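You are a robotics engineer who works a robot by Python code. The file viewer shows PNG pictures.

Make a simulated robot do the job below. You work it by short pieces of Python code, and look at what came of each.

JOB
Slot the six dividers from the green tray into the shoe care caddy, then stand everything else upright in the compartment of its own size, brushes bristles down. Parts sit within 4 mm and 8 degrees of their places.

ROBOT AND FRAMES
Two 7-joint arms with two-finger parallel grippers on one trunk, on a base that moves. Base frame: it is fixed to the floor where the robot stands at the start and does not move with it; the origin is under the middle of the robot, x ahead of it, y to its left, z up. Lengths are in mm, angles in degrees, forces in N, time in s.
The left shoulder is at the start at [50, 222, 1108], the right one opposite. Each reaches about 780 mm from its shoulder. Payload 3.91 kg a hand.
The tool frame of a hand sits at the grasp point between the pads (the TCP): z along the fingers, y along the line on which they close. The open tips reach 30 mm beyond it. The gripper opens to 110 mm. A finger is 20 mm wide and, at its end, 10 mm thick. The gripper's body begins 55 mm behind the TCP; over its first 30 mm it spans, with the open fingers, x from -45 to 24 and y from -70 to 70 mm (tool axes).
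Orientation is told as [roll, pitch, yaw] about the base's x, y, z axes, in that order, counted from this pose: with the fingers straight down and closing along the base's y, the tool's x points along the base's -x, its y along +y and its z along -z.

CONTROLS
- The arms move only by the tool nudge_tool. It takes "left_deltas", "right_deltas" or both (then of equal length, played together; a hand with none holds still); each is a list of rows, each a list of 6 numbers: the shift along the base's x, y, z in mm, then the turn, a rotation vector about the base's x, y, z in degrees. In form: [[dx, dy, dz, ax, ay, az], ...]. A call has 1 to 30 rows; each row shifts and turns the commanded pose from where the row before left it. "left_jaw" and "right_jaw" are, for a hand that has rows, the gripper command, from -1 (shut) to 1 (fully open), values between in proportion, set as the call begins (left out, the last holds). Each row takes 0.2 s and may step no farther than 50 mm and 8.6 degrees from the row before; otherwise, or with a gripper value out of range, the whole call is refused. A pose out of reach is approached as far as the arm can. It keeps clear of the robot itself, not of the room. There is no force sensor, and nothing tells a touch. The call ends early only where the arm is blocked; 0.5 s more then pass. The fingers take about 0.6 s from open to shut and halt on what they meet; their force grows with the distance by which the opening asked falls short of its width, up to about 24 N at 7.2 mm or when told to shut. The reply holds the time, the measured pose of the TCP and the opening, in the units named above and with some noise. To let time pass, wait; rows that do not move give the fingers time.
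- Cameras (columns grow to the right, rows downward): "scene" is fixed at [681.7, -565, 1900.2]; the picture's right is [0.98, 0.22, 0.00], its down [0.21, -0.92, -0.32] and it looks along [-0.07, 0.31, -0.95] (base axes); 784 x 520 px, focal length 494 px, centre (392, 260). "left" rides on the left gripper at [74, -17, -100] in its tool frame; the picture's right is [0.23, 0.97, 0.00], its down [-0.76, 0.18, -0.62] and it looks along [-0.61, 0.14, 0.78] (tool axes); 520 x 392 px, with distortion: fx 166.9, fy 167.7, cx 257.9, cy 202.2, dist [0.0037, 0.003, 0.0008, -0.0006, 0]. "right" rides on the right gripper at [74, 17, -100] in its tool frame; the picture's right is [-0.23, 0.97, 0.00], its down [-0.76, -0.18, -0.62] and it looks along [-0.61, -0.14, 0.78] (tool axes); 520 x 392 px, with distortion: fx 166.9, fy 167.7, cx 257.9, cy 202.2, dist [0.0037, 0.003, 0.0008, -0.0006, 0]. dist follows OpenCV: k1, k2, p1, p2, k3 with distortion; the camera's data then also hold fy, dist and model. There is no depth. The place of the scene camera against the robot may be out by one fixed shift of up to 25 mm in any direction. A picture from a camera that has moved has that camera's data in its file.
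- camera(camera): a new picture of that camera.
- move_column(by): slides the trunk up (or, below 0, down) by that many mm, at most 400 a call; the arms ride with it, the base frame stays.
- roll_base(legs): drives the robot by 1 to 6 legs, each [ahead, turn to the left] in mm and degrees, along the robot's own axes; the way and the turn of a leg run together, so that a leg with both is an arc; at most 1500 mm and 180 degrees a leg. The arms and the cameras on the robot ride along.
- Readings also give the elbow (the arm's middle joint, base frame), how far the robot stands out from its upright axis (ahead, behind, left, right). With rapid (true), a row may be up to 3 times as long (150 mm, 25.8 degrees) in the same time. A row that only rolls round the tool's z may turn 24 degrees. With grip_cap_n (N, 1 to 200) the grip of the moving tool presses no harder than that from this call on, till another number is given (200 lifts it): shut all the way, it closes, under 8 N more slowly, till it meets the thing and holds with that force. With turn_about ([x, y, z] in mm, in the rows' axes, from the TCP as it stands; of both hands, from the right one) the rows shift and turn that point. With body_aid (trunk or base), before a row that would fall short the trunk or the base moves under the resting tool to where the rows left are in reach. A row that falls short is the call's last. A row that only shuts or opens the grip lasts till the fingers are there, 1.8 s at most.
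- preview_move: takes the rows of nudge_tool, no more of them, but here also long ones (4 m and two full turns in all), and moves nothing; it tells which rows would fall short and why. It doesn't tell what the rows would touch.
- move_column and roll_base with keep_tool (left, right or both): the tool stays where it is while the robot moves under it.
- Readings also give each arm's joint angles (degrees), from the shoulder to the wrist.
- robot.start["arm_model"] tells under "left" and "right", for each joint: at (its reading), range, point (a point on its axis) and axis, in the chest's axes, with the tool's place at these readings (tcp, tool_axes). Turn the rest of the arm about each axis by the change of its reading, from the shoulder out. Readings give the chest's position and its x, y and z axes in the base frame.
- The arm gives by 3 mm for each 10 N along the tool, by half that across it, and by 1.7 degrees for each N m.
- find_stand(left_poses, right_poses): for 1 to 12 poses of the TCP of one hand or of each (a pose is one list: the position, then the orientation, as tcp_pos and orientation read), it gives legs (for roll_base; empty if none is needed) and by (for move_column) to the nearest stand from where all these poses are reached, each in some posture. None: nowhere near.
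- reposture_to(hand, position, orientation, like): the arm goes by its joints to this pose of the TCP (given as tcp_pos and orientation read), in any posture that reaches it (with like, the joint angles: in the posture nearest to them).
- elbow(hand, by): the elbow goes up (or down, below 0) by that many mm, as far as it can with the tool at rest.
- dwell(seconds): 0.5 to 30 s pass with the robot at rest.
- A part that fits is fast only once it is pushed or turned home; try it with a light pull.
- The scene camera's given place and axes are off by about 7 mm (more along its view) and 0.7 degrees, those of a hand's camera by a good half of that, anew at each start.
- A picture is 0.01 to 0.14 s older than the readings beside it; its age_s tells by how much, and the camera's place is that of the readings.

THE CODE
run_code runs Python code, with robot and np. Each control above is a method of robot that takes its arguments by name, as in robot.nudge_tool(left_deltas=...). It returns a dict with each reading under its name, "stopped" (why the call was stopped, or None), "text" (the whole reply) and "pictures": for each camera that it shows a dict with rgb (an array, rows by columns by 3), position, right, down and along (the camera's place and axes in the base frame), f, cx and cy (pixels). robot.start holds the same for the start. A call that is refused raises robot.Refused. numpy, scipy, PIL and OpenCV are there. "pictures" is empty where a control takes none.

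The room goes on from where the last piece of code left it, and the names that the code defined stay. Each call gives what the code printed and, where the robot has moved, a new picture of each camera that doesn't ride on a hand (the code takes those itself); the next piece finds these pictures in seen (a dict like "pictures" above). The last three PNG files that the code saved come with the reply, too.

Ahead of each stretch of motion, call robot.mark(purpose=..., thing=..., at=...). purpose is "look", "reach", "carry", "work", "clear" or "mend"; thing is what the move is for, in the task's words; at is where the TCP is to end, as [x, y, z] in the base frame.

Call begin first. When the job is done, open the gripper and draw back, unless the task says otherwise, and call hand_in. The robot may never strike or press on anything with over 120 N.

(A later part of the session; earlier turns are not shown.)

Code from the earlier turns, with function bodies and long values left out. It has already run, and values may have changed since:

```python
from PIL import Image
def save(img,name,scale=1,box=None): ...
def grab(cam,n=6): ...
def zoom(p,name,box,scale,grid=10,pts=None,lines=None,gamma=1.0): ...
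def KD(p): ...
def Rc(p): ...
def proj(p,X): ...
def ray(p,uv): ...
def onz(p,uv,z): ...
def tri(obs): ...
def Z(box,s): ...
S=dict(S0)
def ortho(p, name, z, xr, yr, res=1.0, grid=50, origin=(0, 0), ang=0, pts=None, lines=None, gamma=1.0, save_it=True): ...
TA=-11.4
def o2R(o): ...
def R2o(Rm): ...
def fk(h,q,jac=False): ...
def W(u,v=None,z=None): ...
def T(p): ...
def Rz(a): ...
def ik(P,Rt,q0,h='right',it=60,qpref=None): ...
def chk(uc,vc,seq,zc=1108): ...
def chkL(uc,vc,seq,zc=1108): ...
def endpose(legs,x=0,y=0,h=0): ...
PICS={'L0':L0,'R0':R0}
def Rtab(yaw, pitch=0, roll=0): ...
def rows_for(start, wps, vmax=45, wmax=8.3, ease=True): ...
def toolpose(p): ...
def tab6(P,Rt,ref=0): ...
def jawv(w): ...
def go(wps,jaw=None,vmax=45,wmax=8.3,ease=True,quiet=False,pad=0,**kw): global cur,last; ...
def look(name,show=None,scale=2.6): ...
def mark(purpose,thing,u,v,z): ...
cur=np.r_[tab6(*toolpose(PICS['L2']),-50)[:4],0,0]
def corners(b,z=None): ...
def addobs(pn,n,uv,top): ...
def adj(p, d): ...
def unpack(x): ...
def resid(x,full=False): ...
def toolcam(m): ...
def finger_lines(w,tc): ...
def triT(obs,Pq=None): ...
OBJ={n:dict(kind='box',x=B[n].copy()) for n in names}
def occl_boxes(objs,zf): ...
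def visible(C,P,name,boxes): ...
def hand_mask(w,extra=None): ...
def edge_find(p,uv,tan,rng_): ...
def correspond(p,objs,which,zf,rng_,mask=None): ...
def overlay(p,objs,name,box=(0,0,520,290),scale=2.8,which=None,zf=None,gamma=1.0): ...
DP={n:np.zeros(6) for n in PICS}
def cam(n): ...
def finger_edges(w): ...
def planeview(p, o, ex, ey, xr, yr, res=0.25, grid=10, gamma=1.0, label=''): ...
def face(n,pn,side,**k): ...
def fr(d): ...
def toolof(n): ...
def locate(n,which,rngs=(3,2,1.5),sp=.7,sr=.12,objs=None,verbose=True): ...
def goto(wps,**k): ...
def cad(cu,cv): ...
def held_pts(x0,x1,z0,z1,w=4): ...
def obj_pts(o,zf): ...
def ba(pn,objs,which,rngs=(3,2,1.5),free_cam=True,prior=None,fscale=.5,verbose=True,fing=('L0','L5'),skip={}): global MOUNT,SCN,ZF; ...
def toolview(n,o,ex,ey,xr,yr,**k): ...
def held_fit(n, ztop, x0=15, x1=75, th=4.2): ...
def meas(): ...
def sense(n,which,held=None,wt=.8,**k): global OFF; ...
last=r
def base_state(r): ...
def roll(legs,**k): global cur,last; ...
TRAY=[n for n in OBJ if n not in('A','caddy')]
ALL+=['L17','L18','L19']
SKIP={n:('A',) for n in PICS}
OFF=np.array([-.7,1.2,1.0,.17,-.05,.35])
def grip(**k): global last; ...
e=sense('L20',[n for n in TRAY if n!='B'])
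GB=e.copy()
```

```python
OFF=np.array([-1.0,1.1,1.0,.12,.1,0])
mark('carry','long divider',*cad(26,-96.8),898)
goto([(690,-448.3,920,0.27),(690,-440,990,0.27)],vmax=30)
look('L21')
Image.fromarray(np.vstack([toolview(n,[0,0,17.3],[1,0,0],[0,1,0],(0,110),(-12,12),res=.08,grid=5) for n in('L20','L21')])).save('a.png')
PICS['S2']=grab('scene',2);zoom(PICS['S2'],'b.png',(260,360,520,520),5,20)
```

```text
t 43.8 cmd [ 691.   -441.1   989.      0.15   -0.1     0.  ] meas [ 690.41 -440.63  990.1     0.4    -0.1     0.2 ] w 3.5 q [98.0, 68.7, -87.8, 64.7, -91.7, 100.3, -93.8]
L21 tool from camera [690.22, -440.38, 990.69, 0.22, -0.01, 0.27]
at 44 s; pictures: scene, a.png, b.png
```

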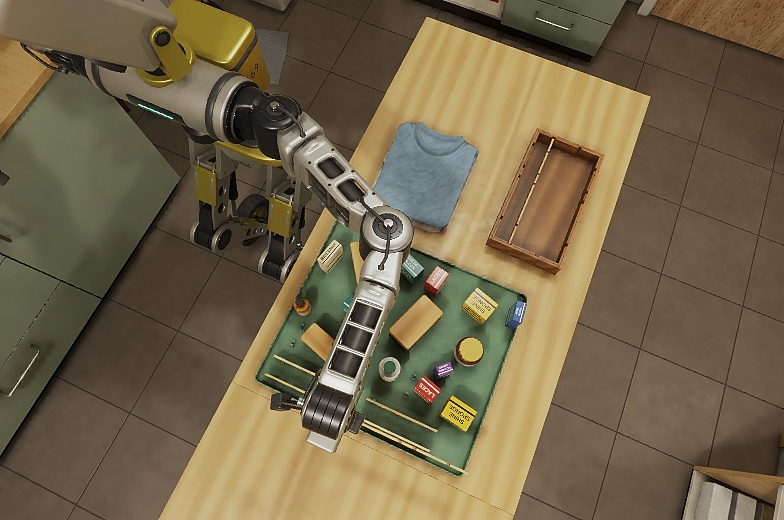

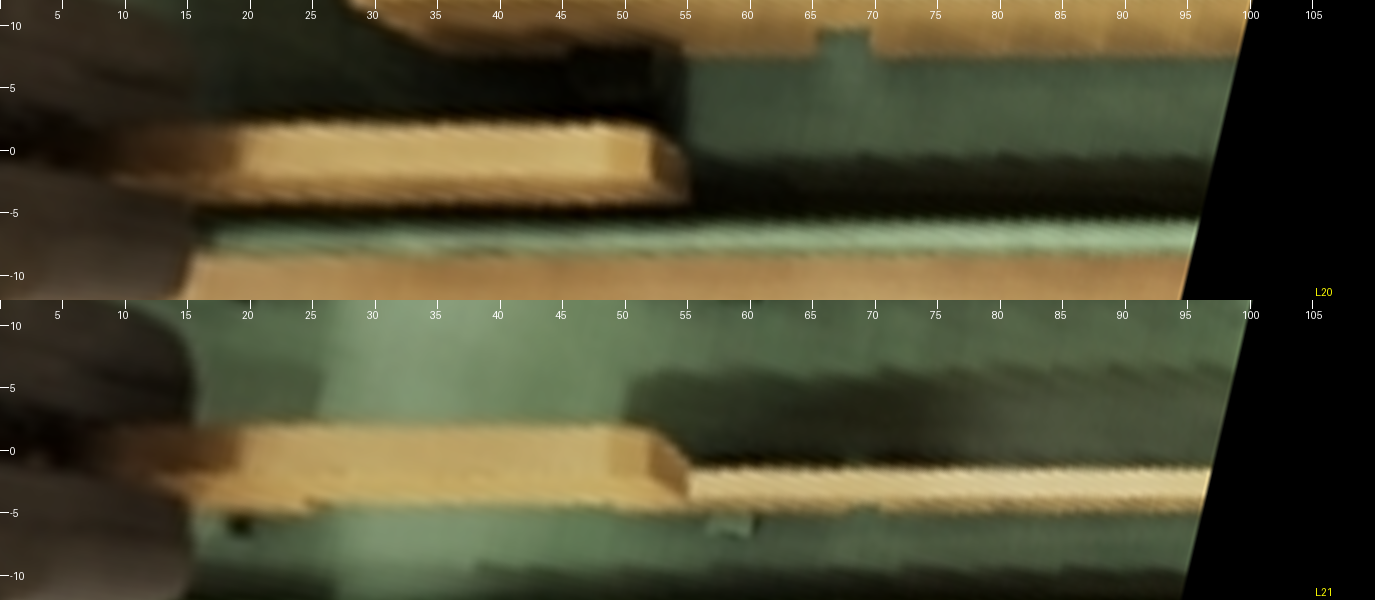

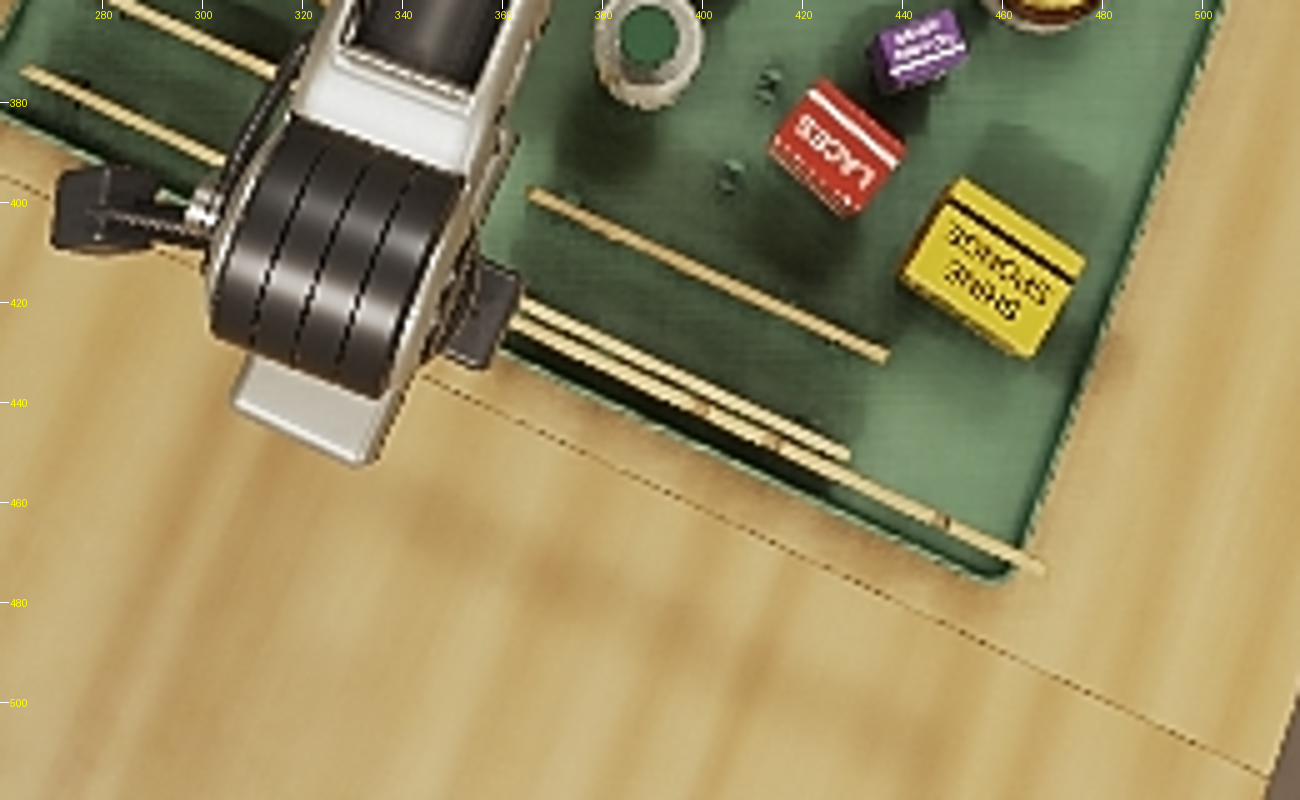

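```python
CY=OBJ['caddy']['x'][2]
tgt=np.array([*cad(25.9,-96.8),945,90+CY,GB[4],0]);print(tgt)
OFF=np.array([-.6,.6,.7,.1,.1,0])
goto([(900,20,990,80),(tgt[0],tgt[1],970,tgt[3],tgt[4]),tgt])
HELD=held_pts(-150,53,17,47)
e=sense('L22',['caddy','A'],HELD);print('err',e-tgt)
overlay(cam('L22'),OBJ,'a.png',(100,0,480,240),3.6,['caddy','A'])
Image.fromarray(np.vstack([toolview(n,[0,0,17.3],[1,0,0],[0,1,0],(0,110),(-12,12),res=.08,grid=5) for n in('L20','L22')])).save('b.png')
```

```text
[926.35  79.2  945.    88.95   0.17   0.  ]
t 47.1 cmd [926.95  78.6  944.3   88.85   0.07   0.  ] meas [926.11  78.71 944.4   89.     0.3    0.2 ] w 3.5 q [85.5, 122.9, -85.3, 42.8, -88.7, 92.4, -81.2]
L22 tool from camera [926.04, 80.21, 944.2, 88.97, 0.27, 0.18]
L22 located [926.45, 79.88, 944.12, 88.93, 0.28, 0.2] n 185 rms 0.22
pose [926.38  79.64 944.17  88.96   0.29   0.2 ] OFF [-0.57  1.04 -0.13  0.11  0.21  0.2 ]
err [ 0.03  0.44 -0.83  0.01  0.11  0.2 ]
at 47 s; pictures: scene, a.png, b.png
```

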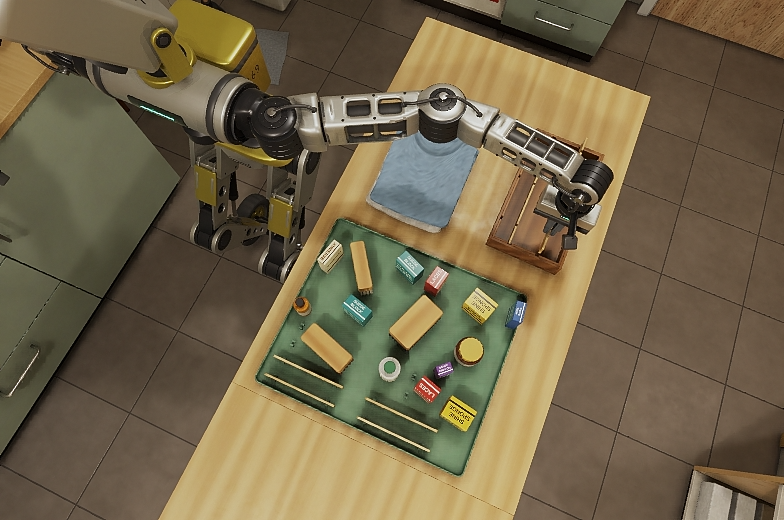

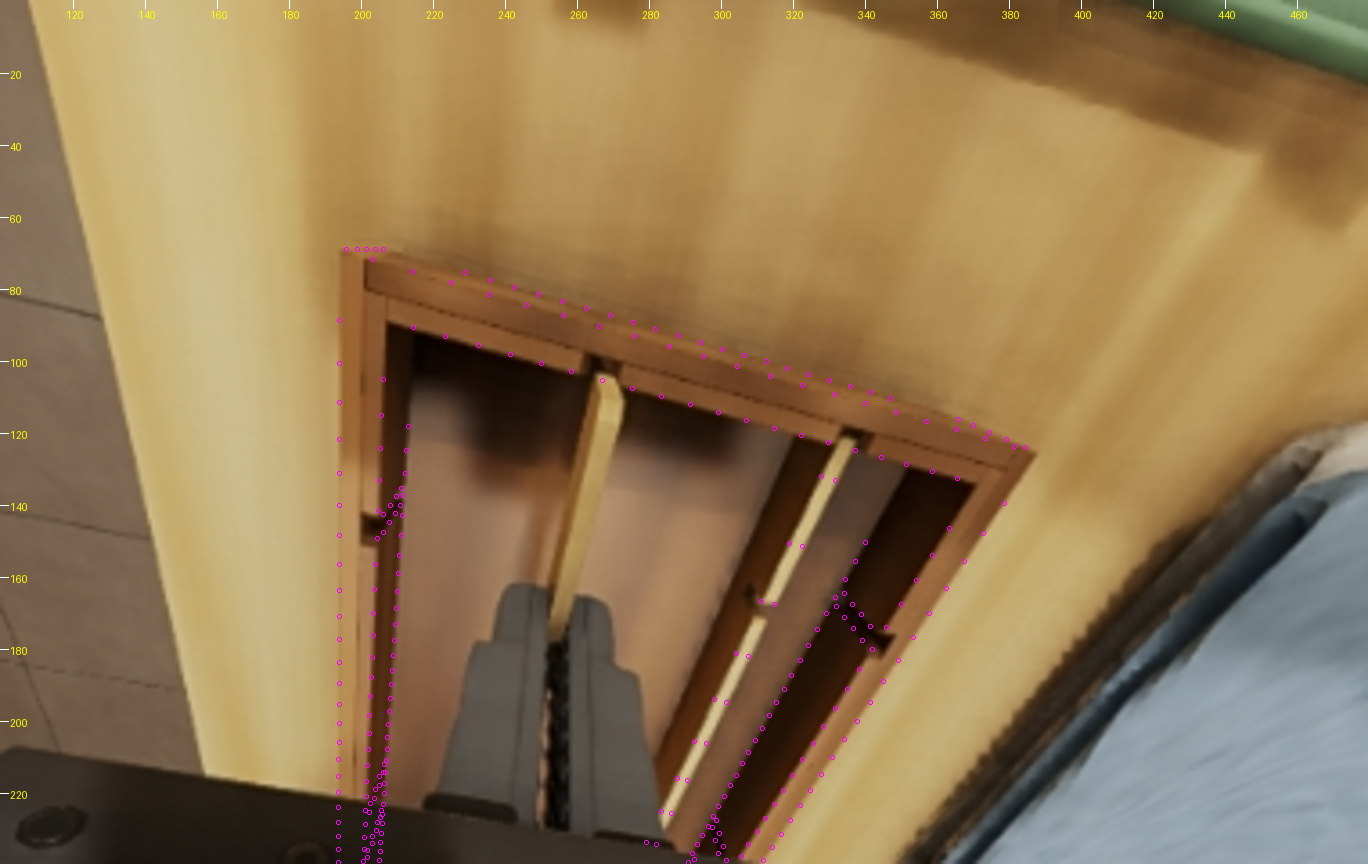

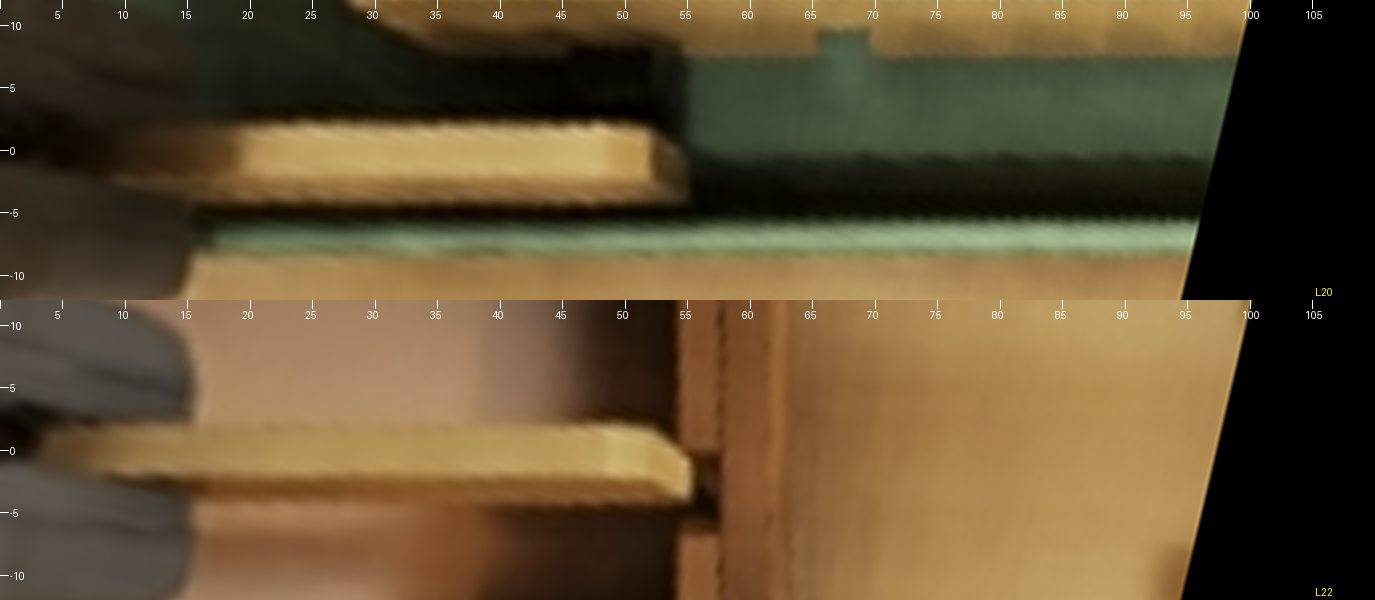

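```python
mark('work','long divider',tgt[0],tgt[1],898)
OFF[2]=.4
tgt[2]=920;goto(tgt,vmax=9)
e=sense('L23',['caddy','A'],HELD);print('err',e-tgt)
Image.fromarray(np.vstack([toolview(n,[0,0,17.3],[1,0,0],[0,1,0],(0,110),(-12,12),res=.08,grid=5) for n in('L22','L23')])).save('b.png')
zoom(grab('scene',1),'a.png',(480,120,640,280),6,20)
```

```text
t 48.2 cmd [926.92  78.16 919.6   88.85  -0.04  -0.2 ] meas [926.94  78.67 919.5   88.8   -0.3   -0.4 ] w 3.5 q [91.4, 123.4, -89.4, 44.4, -92.1, 90.3, -80.2]
L23 tool from camera [927.48, 79.18, 920.05, 88.77, -0.22, -0.44]
L23 located [926.55, 78.71, 920.19, 88.86, -0.3, -0.28] n 170 rms 0.20
pose [926.62  78.7  920.05  88.83  -0.3   -0.33] OFF [-0.3   0.54  0.45 -0.01 -0.25 -0.13]
err [ 0.27 -0.5   0.05 -0.12 -0.47 -0.33]
at 48 s; pictures: scene, b.png, a.png
```

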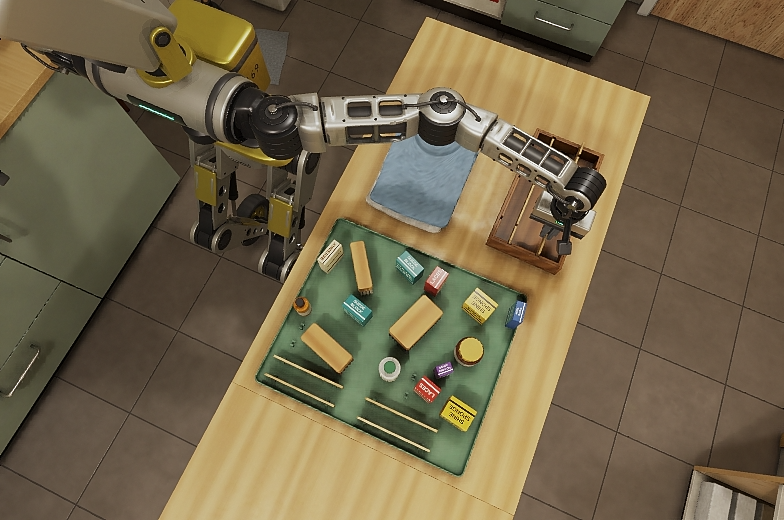

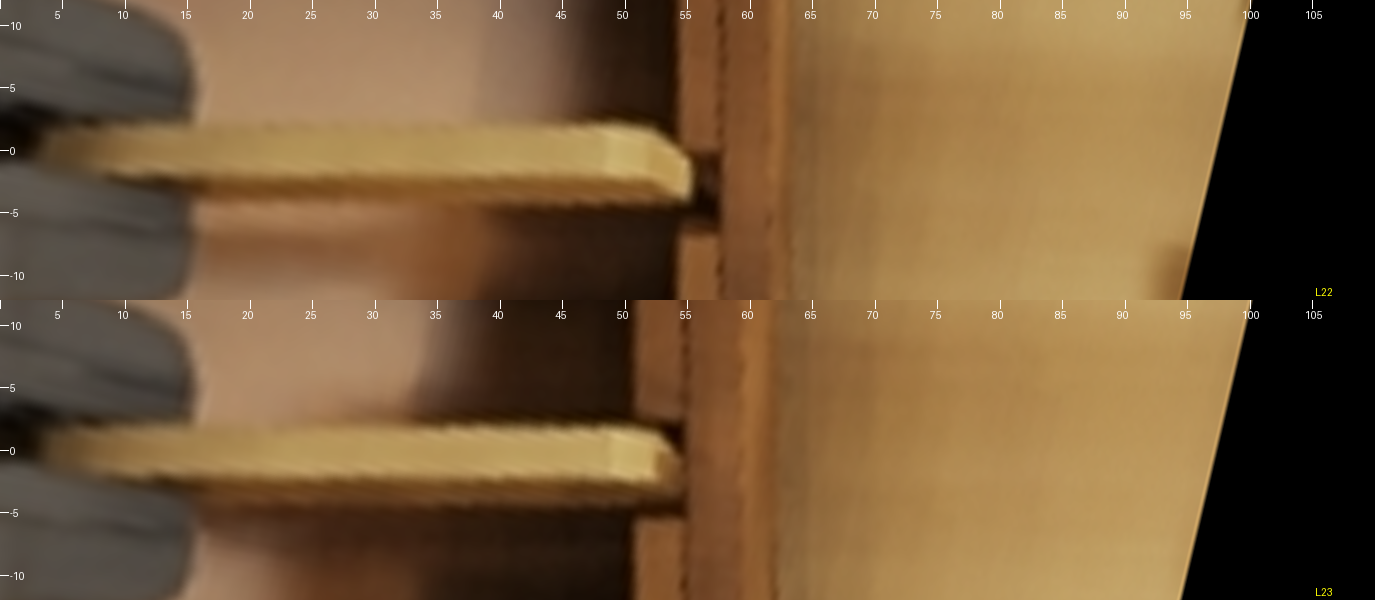

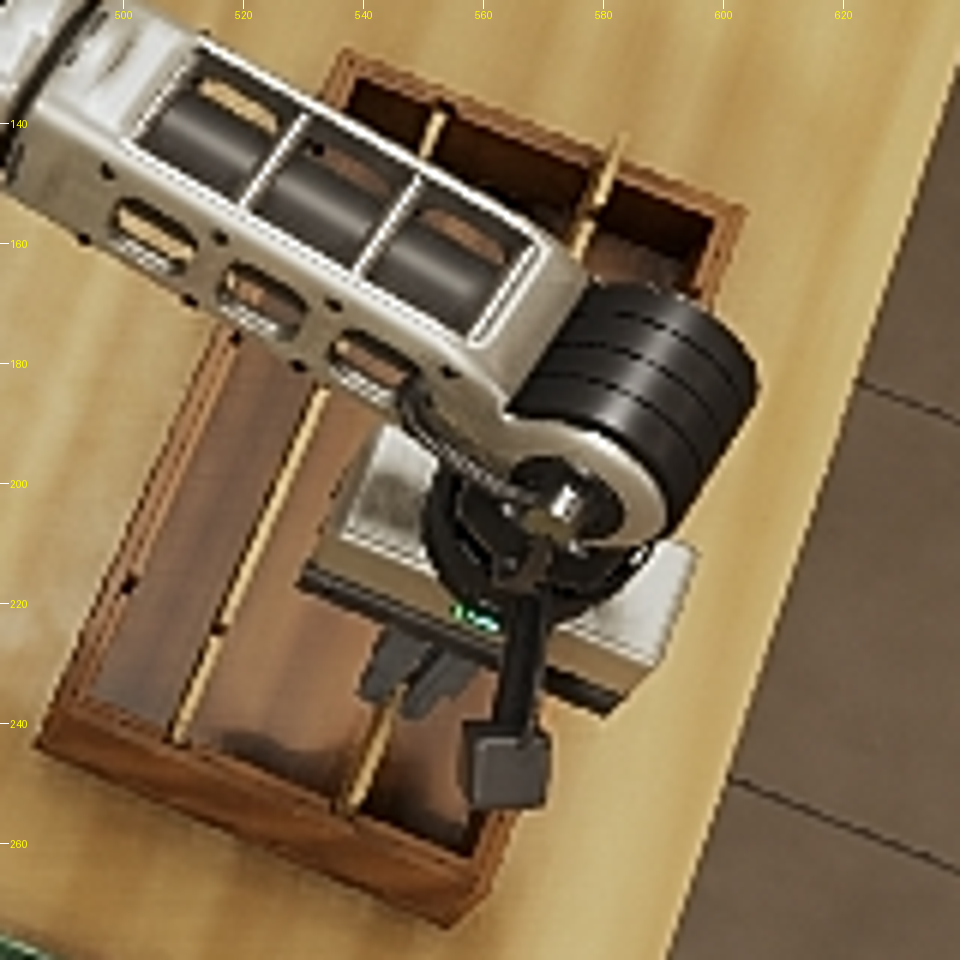

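```python
PICS['S3']=grab('scene',3);p=cam('S3')
def cadw(cu,cv,z): return W(*cad(cu,cv),z)
def outline(cu,z_near,z_far):
    zz=lambda cv:z_near+(z_far-z_near)*(cv+148.5)/297
    return proj(p,[cadw(cu,cv,zz(cv)+d) for cv,d in((60,0),(145.5,0),(148.5,-3),(148.5,-26),(145.5,-29),(60,-29))])
zoom(p,'a.png',(545,130,605,170),20,5,lines=[outline(25.9,902.7,901)],pts=proj(p,[cadw(25.9,108.3,901.2),cadw(-38.1,108.3,880.5),cadw(-38.1,146,880.5),cadw(74,145,884.6),cadw(83.9,154.8,884.6),cadw(21.5,145,884.6),cadw(30.5,145,884.6)]))
zoom(p,'b.png',(545,130,605,170),20,5,lines=[outline(25.9,900.5,913.6)],pts=proj(p,[cadw(25.9,108.3,912)]))
for n in('L20','L22','L23'):held_fit(n,17.3,20,46)
```

```text
L20 edges: slope deg [-0.04 -0.13] y at x=45 [ 2.04 -2.21]
L22 edges: slope deg [-0.94  0.08] y at x=45 [ 1.92 -2.04]
L23 edges: slope deg [ 0.55 -0.15] y at x=45 [ 1.92 -2.2 ]
at 48 s; pictures: a.png, b.png
```

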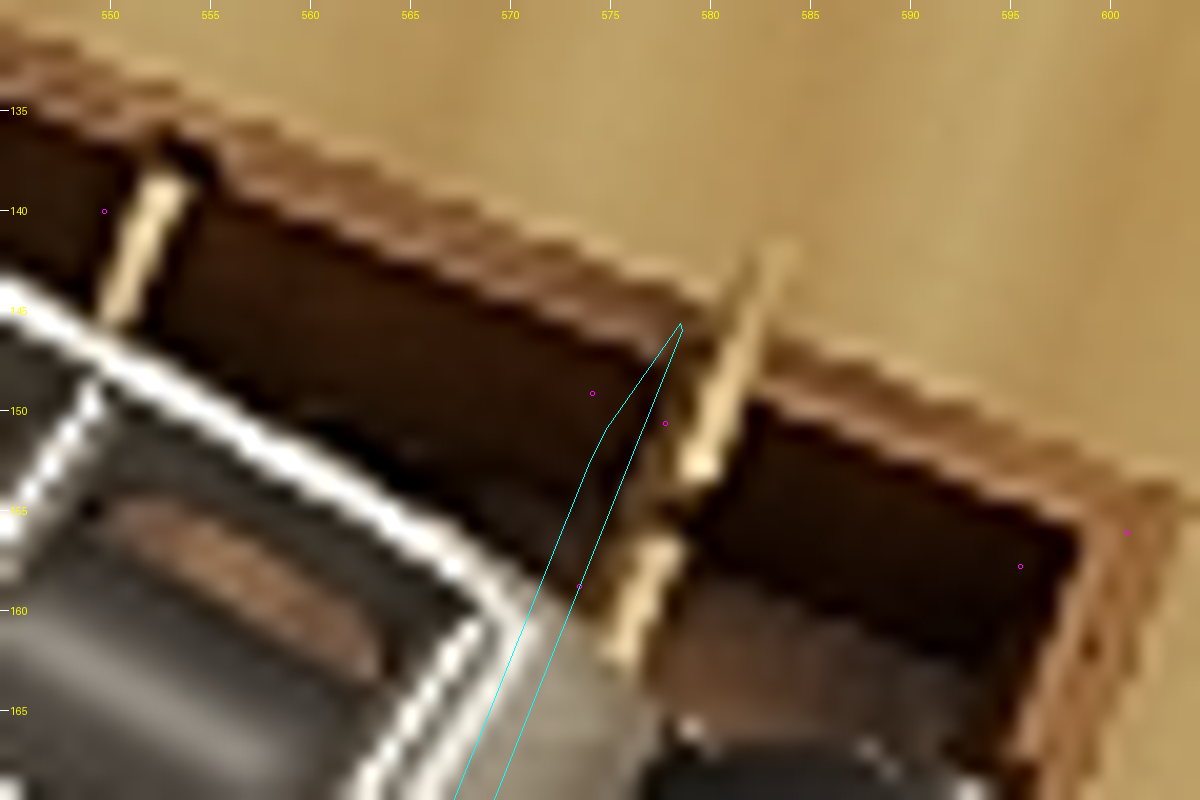

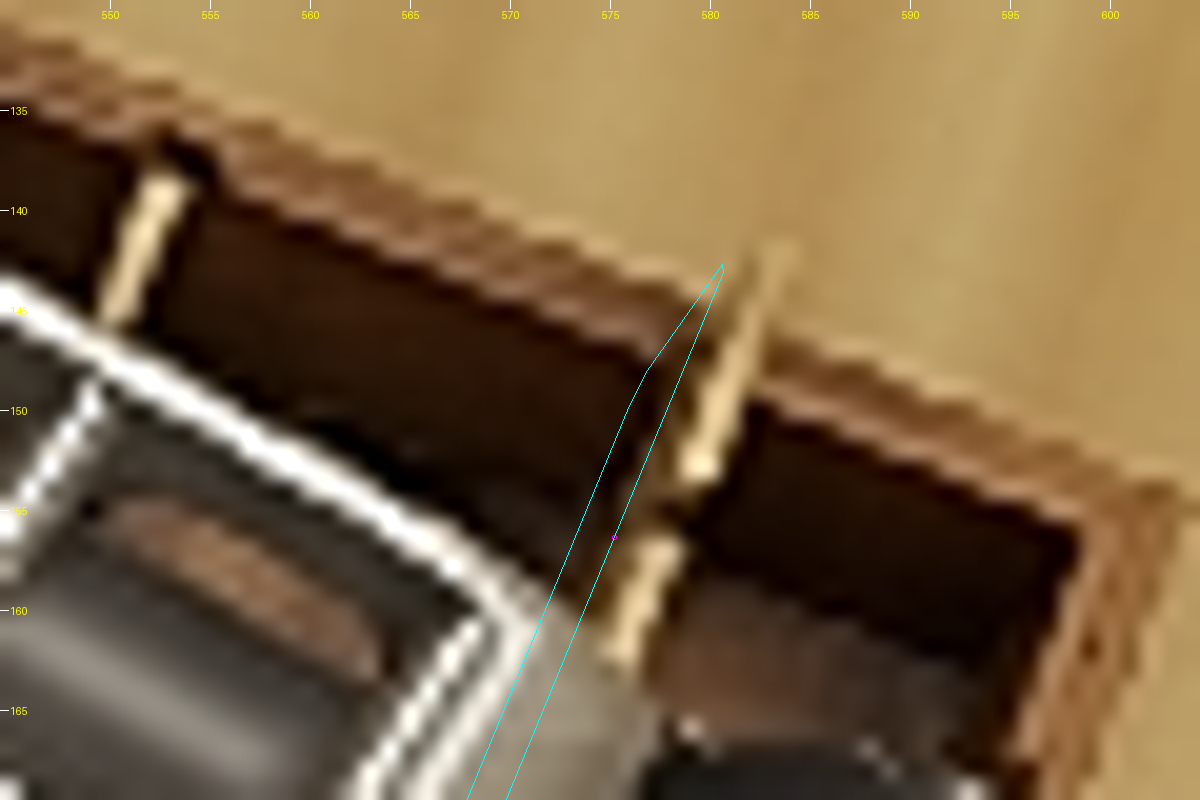

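```python
def scene(n,k=3):
    p=grab('scene',k);p['position']=S['position'].copy();PICS[n]=p;return cam(n)
p=scene('S3')
zoom(p,'a.png',(565,135,595,165),36,5,lines=[outline(25.9-2,900.5,913.6),outline(25.9+2,900.5,913.6)],pts=proj(p,[cadw(25.9,108.3,912),cadw(21.5,145,884.6),cadw(30.5,145,884.6),cadw(21.5,149.8,884.6),cadw(30.5,149.8,884.6)]))
zoom(cam('S'),'b.png',(565,135,595,165),36,5,pts=proj(p,[cadw(21.5,145,884.6),cadw(30.5,145,884.6),cadw(21.5,149.8,884.6),cadw(30.5,149.8,884.6),cadw(23.4,145,851),cadw(28.4,145,851)]))
def tocad(P):
    x=OBJ['caddy']['x'];return (np.array(P)-[x[0],x[1],0])@Rz(x[2])
for z in(905,908,910,912,914): print(z,tocad(T(onz(p,[[578.5,154.7]],z))))
x=OBJ['caddy']['x'];R_=Rz(x[2])
Image.fromarray(np.hstack([planeview(cam(n),[x[0],x[1],x[5]],R_[:,0],R_[:,1],(-50,45),(-160,-85),label=n,res=.14,grid=5) for n in('L22','L23')])).save('c.png')
```

```text
905 [[ 26.28 113.3  905.  ]]
908 [[ 25.83 111.13 908.  ]]
910 [[ 25.52 109.69 910.  ]]
912 [[ 25.21 108.25 912.  ]]
914 [[ 24.91 106.8  914.  ]]
at 48 s; pictures: a.png, b.png, c.png
```

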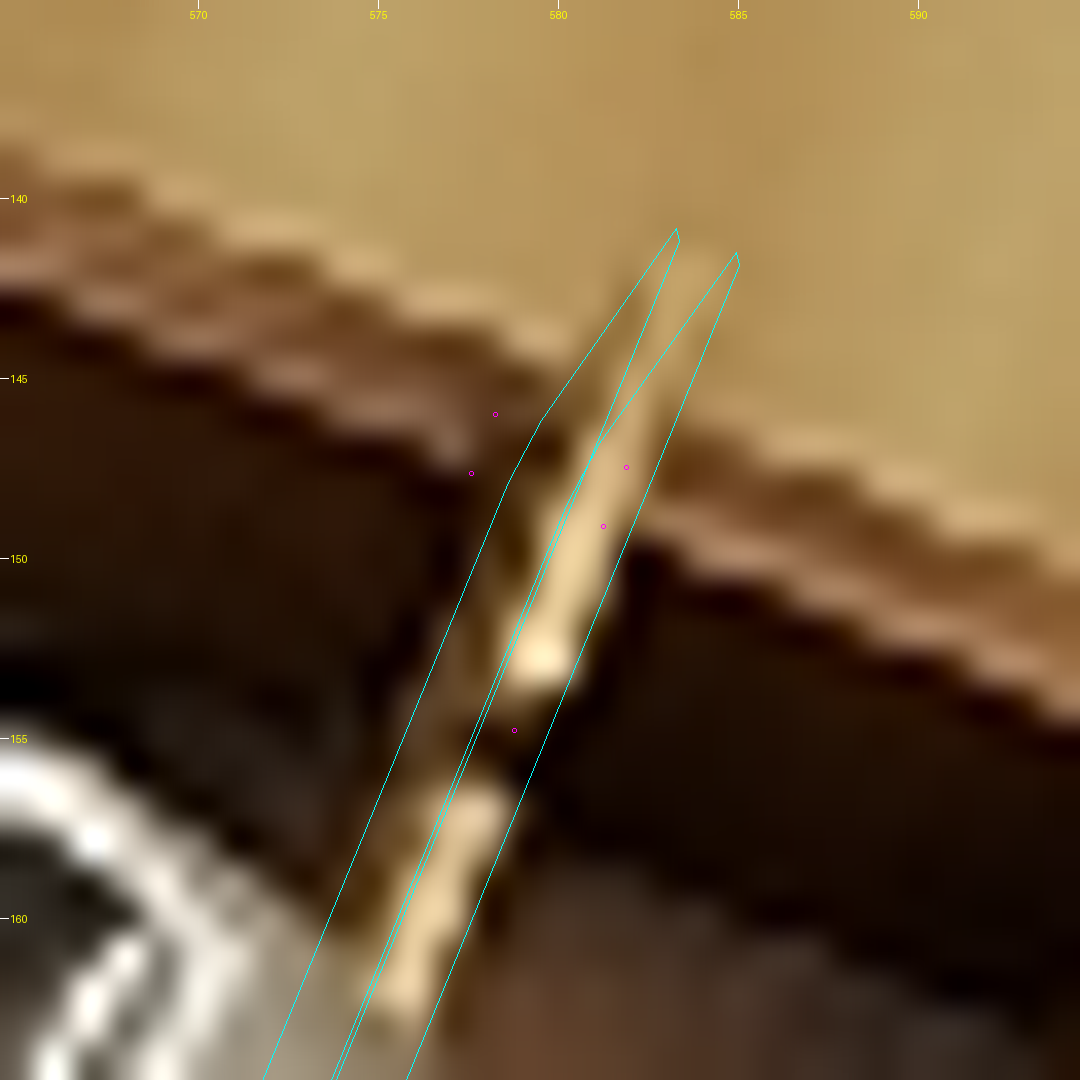

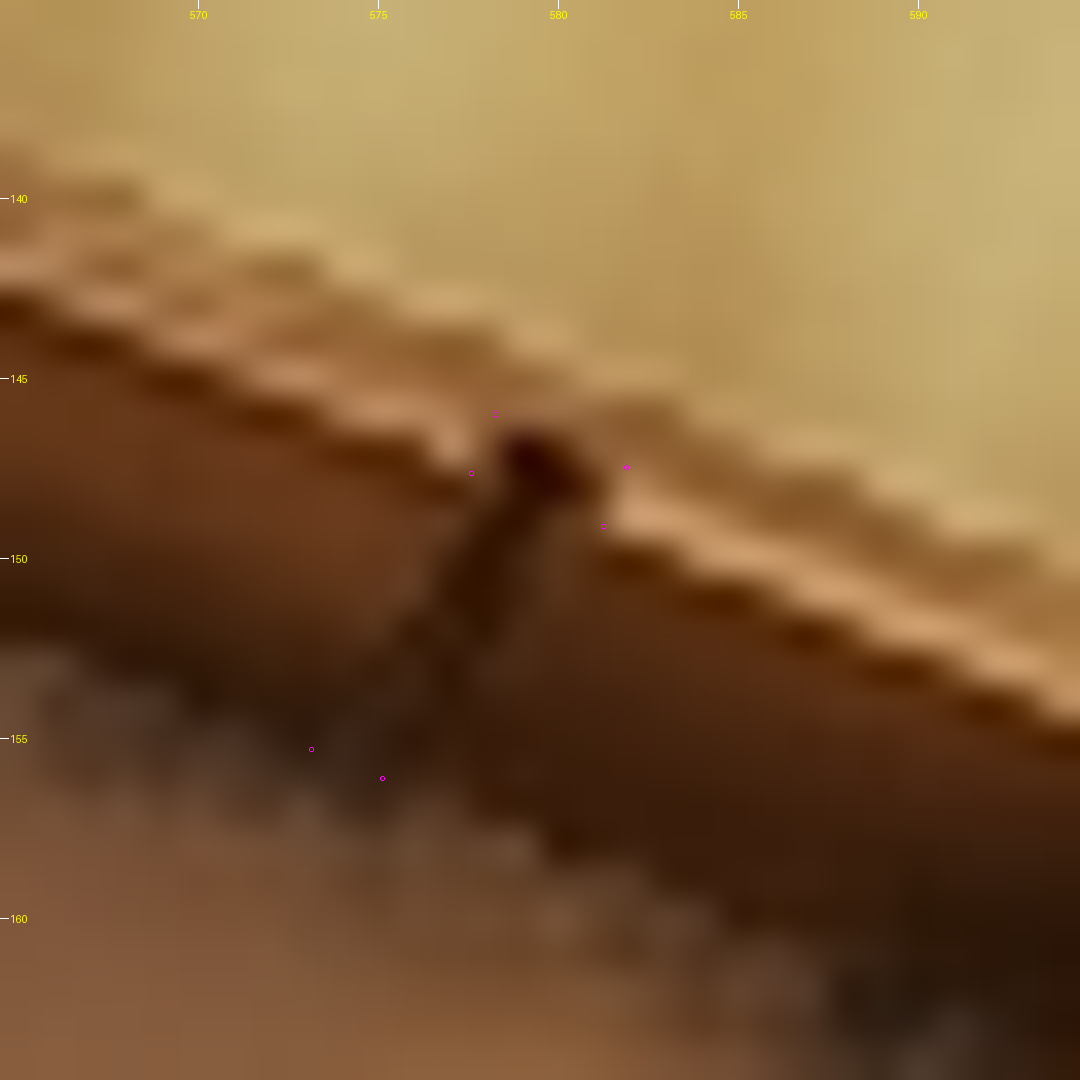

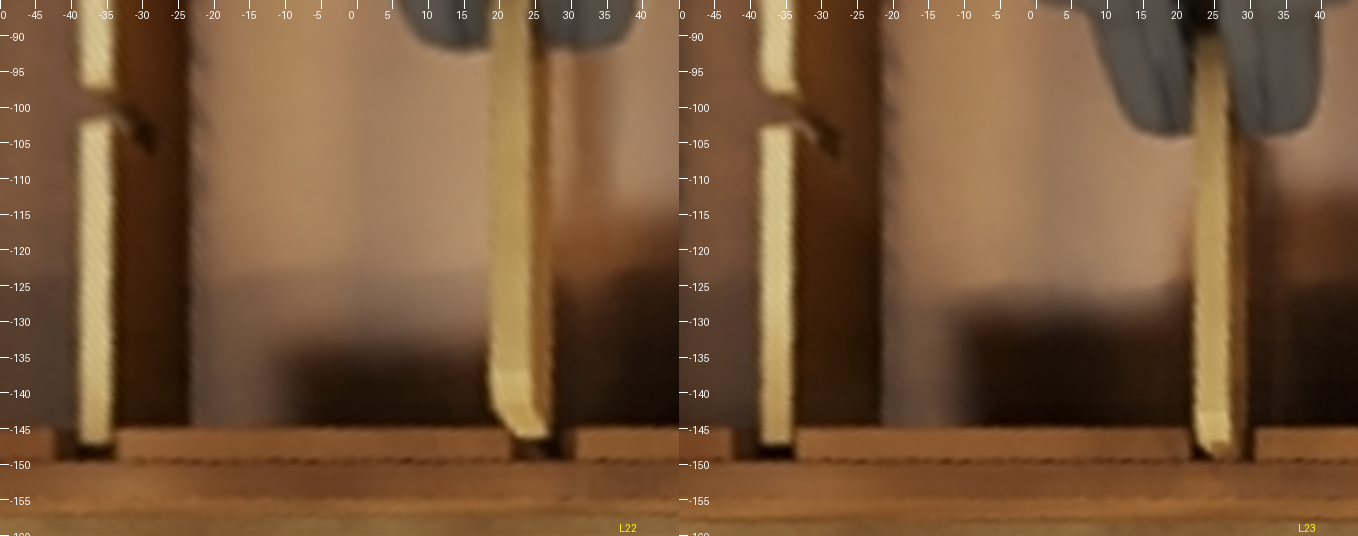

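```python
mark('mend','long divider',tgt[0],tgt[1],918)
c0=cur.copy()
go([c0+[0,-1.3,0.5,0,0,0]],quiet=True)
go([c0+[0,-0.6,-0.4,0,0.7,0],c0+[0,0.4,-1.8,0,2.0,0]],wmax=1.0)
e=sense('L24',['caddy','A'],HELD);print(tocad(e[:3]))
p=scene('S4');zoom(p,'a.png',(565,135,595,165),30,5,lines=[outline(25.9-2,901,901),outline(25.9+2,901,901)],pts=proj(p,[cadw(25.9,108.3,901)]))
Image.fromarray(np.vstack([toolview(n,[0,0,17.3],[1,0,0],[0,1,0],(0,110),(-12,12),res=.08,grid=5) for n in('L23','L24')])).save('b.png')
```

```text
t 49.5 cmd [926.92  78.56 917.8   88.85   1.96  -0.2 ] meas [927.19  78.92 919.5   88.8    2.1   -0.3 ] w 3.5 q [92.5, 123.7, -89.3, 43.2, -91.0, 90.3, -81.7]
L24 tool from camera [926.05, 80.1, 918.27, 88.87, 2.03, -0.25]
L24 located [926.37, 80.01, 918.3, 88.84, 2.05, -0.21] n 171 rms 0.23
pose [926.53  79.79 918.54  88.82   2.07  -0.25] OFF [-0.39  1.23  0.74 -0.02  0.12 -0.05]
[ 26.07 -96.2  918.54]
at 50 s; pictures: scene, a.png, b.png
```

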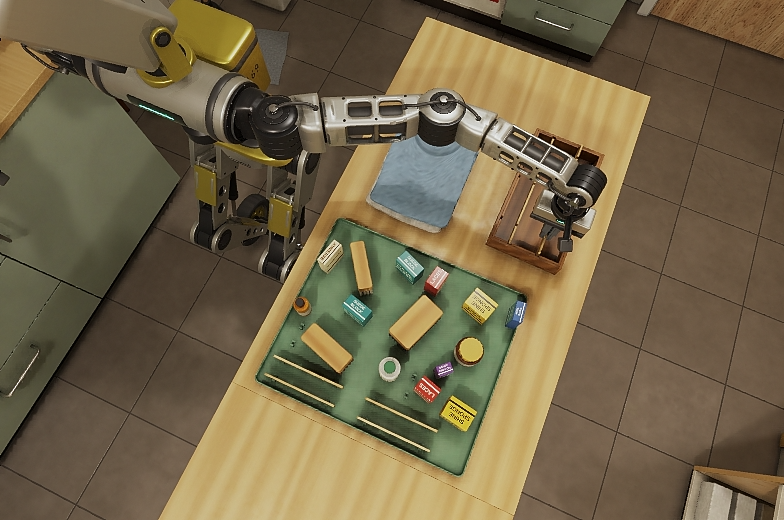

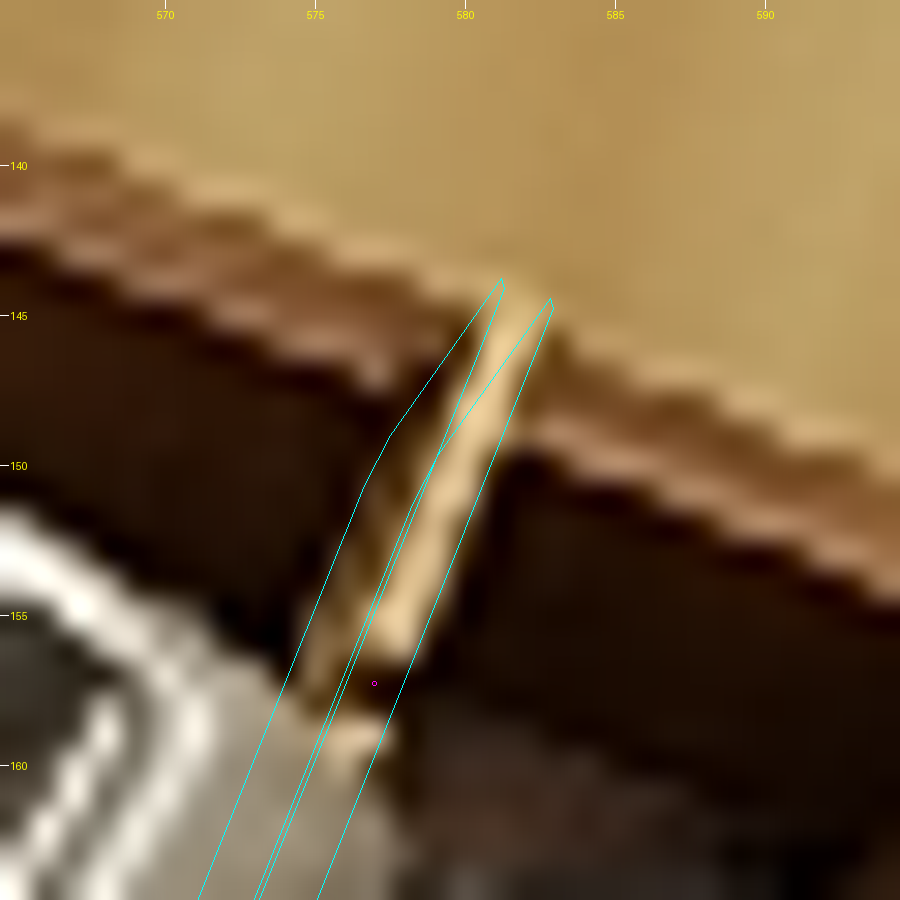

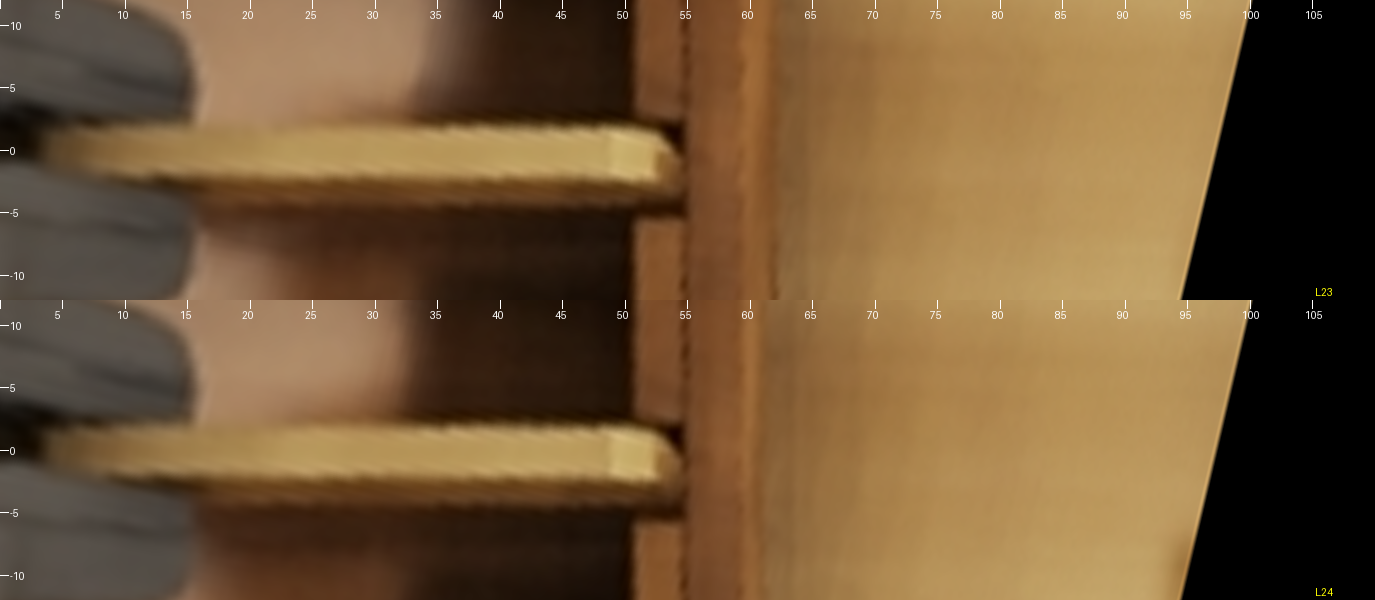

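```python
mark('work','long divider',tgt[0],tgt[1],898)
c0=cur.copy();c0[2]=895.0;c0[1]-=.1
go(c0,vmax=9)
e=sense('L25',['caddy','A'],HELD);print(tocad(e[:3]))
p=scene('S5');zoom(p,'a.png',(545,130,605,170),20,5,lines=[outline(25.9,880.5,880.5)],pts=proj(p,[cadw(25.9,108.3,880.5)]))
Image.fromarray(np.vstack([toolview(n,[0,0,17.3],[1,0,0],[0,1,0],(0,110),(-12,12),res=.08,grid=5) for n in('L24','L25')])).save('b.png')
```

```text
t 50.6 cmd [926.92  78.46 895.    88.85   1.96  -0.2 ] meas [926.23  78.63 896.9   88.8    1.8   -0.5 ] w 3.5 q [95.4, 123.6, -93.6, 42.9, -91.0, 87.8, -81.8]
L25 tool from camera [926.61, 80.53, 897.18, 88.82, 1.82, -0.42]
L25 located [926.32, 79.96, 897.4, 88.84, 1.78, -0.28] n 154 rms 0.23
pose [926.3   79.69 897.3   88.82   1.79  -0.37] OFF [-0.62  1.23  2.3  -0.02 -0.17 -0.17]
[ 25.84 -96.31 897.3 ]
at 51 s; pictures: scene, a.png, b.png
```

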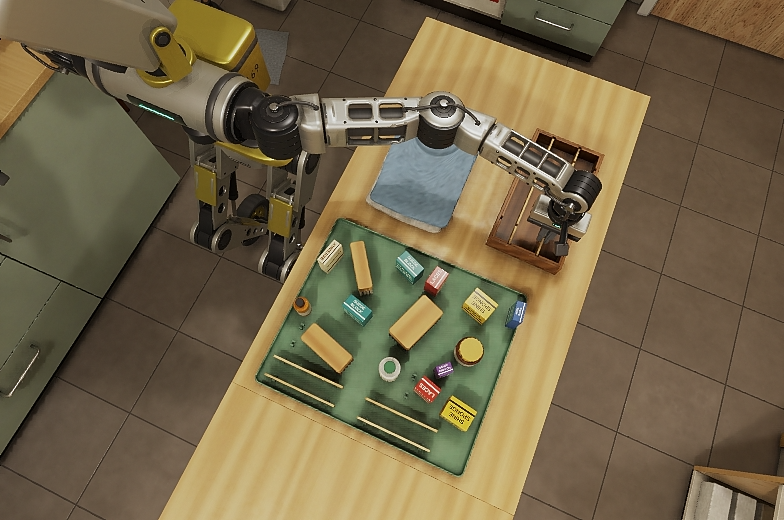

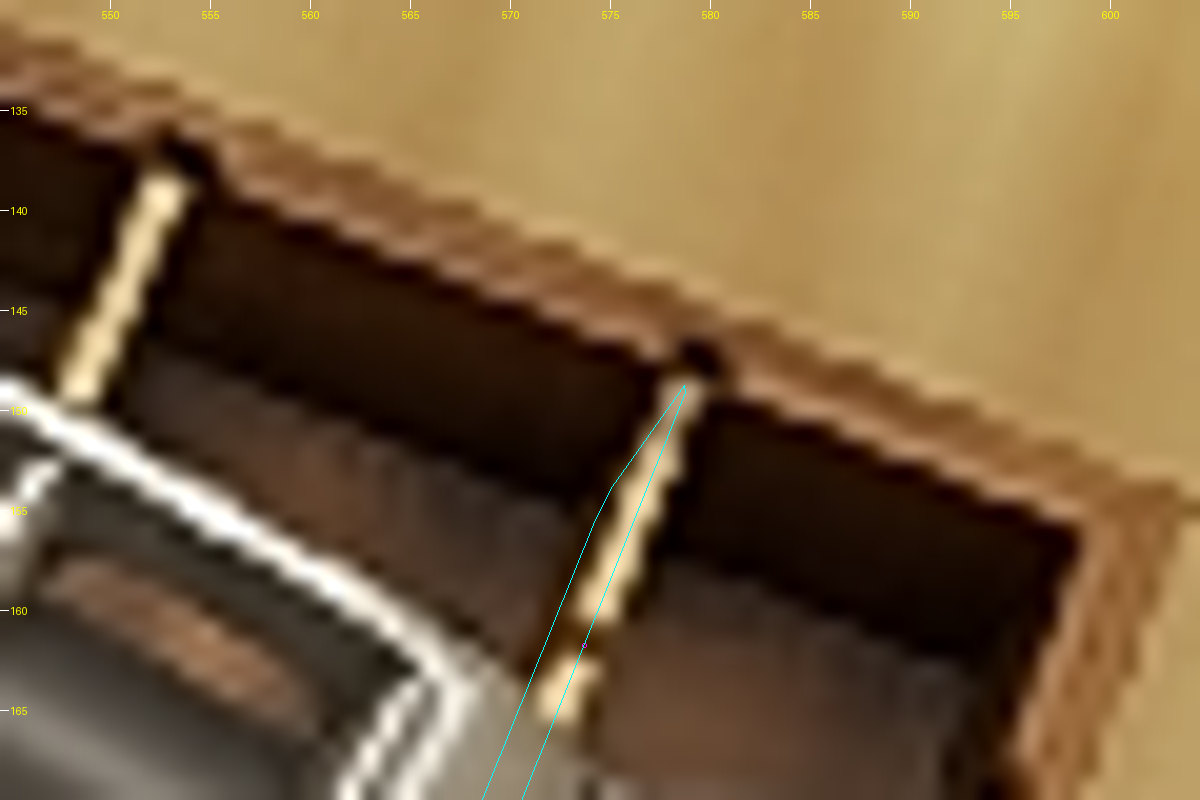

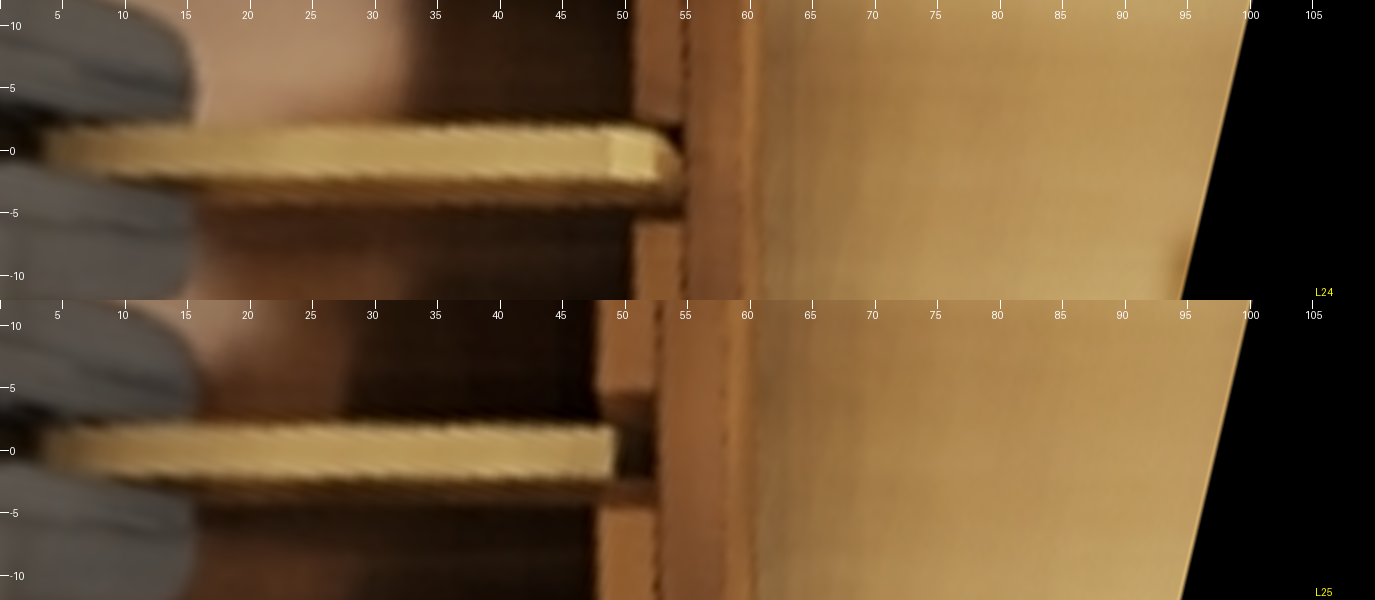

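```python
OFF=np.array([-.6,1.0,.7,.05,.1,0])
def release(w,dz=1.5):
    global last
    last=robot.nudge_tool(left_deltas=[[0,0,dz,0,0,0]],left_jaw=jawv(w));cur[2]+=dz
mark('clear','long divider',915,75,960)
release(14)
goto([(tgt[0],tgt[1],925,tgt[3],1),(905,70,965,84)],vmax=35)
OBJ['B']['x']=np.array([*cad(25.9,0),90+CY,297,4.2,880.5]);OBJ['B']['zb']=851.3
look('L26');locate('L26',['caddy'])
x=OBJ['caddy']['x'];R_=Rz(x[2])
def cadview(n,z,xr,yr,**k):
    x=OBJ['caddy']['x'];R_=Rz(x[2]);return planeview(cam(n),[x[0],x[1],z],R_[:,0],R_[:,1],xr,yr,label='%s z%.0f'%(n,z),**k)
Image.fromarray(np.vstack([cadview('L26',z,(-90,90),(-158,-85),res=.13,grid=5) for z in(880.3,884.6)])).save('a.png')
Image.fromarray(np.vstack([face('s1','L19',-1),face('s3','L17',1),face('s4','L17',1),face('s1','L18',-1)])).save('b.png')
print(robot.preview_move(left_deltas=rows_for(cur,[(783,-433.5,960,0.4),(783,-433.5,890,0.4)]))['text'])
```

```text
t 52.8 cmd [905.6   69.   964.3   83.95  -0.1    0.  ] meas [904.08  70.08 966.    84.    -0.1   -0.1 ] w 14.2 q [85.0, 128.5, -81.3, 55.3, -90.3, 95.8, -79.1]
L26 tool from camera [903.97, 70.17, 964.49, 83.95, -0.16, -0.08]
L26 located [903.89, 70.59, 965.1, 83.91, -0.22, -0.04] n 158 rms 0.18
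every row is in reach
at 53 s; pictures: scene, a.png, b.png
```

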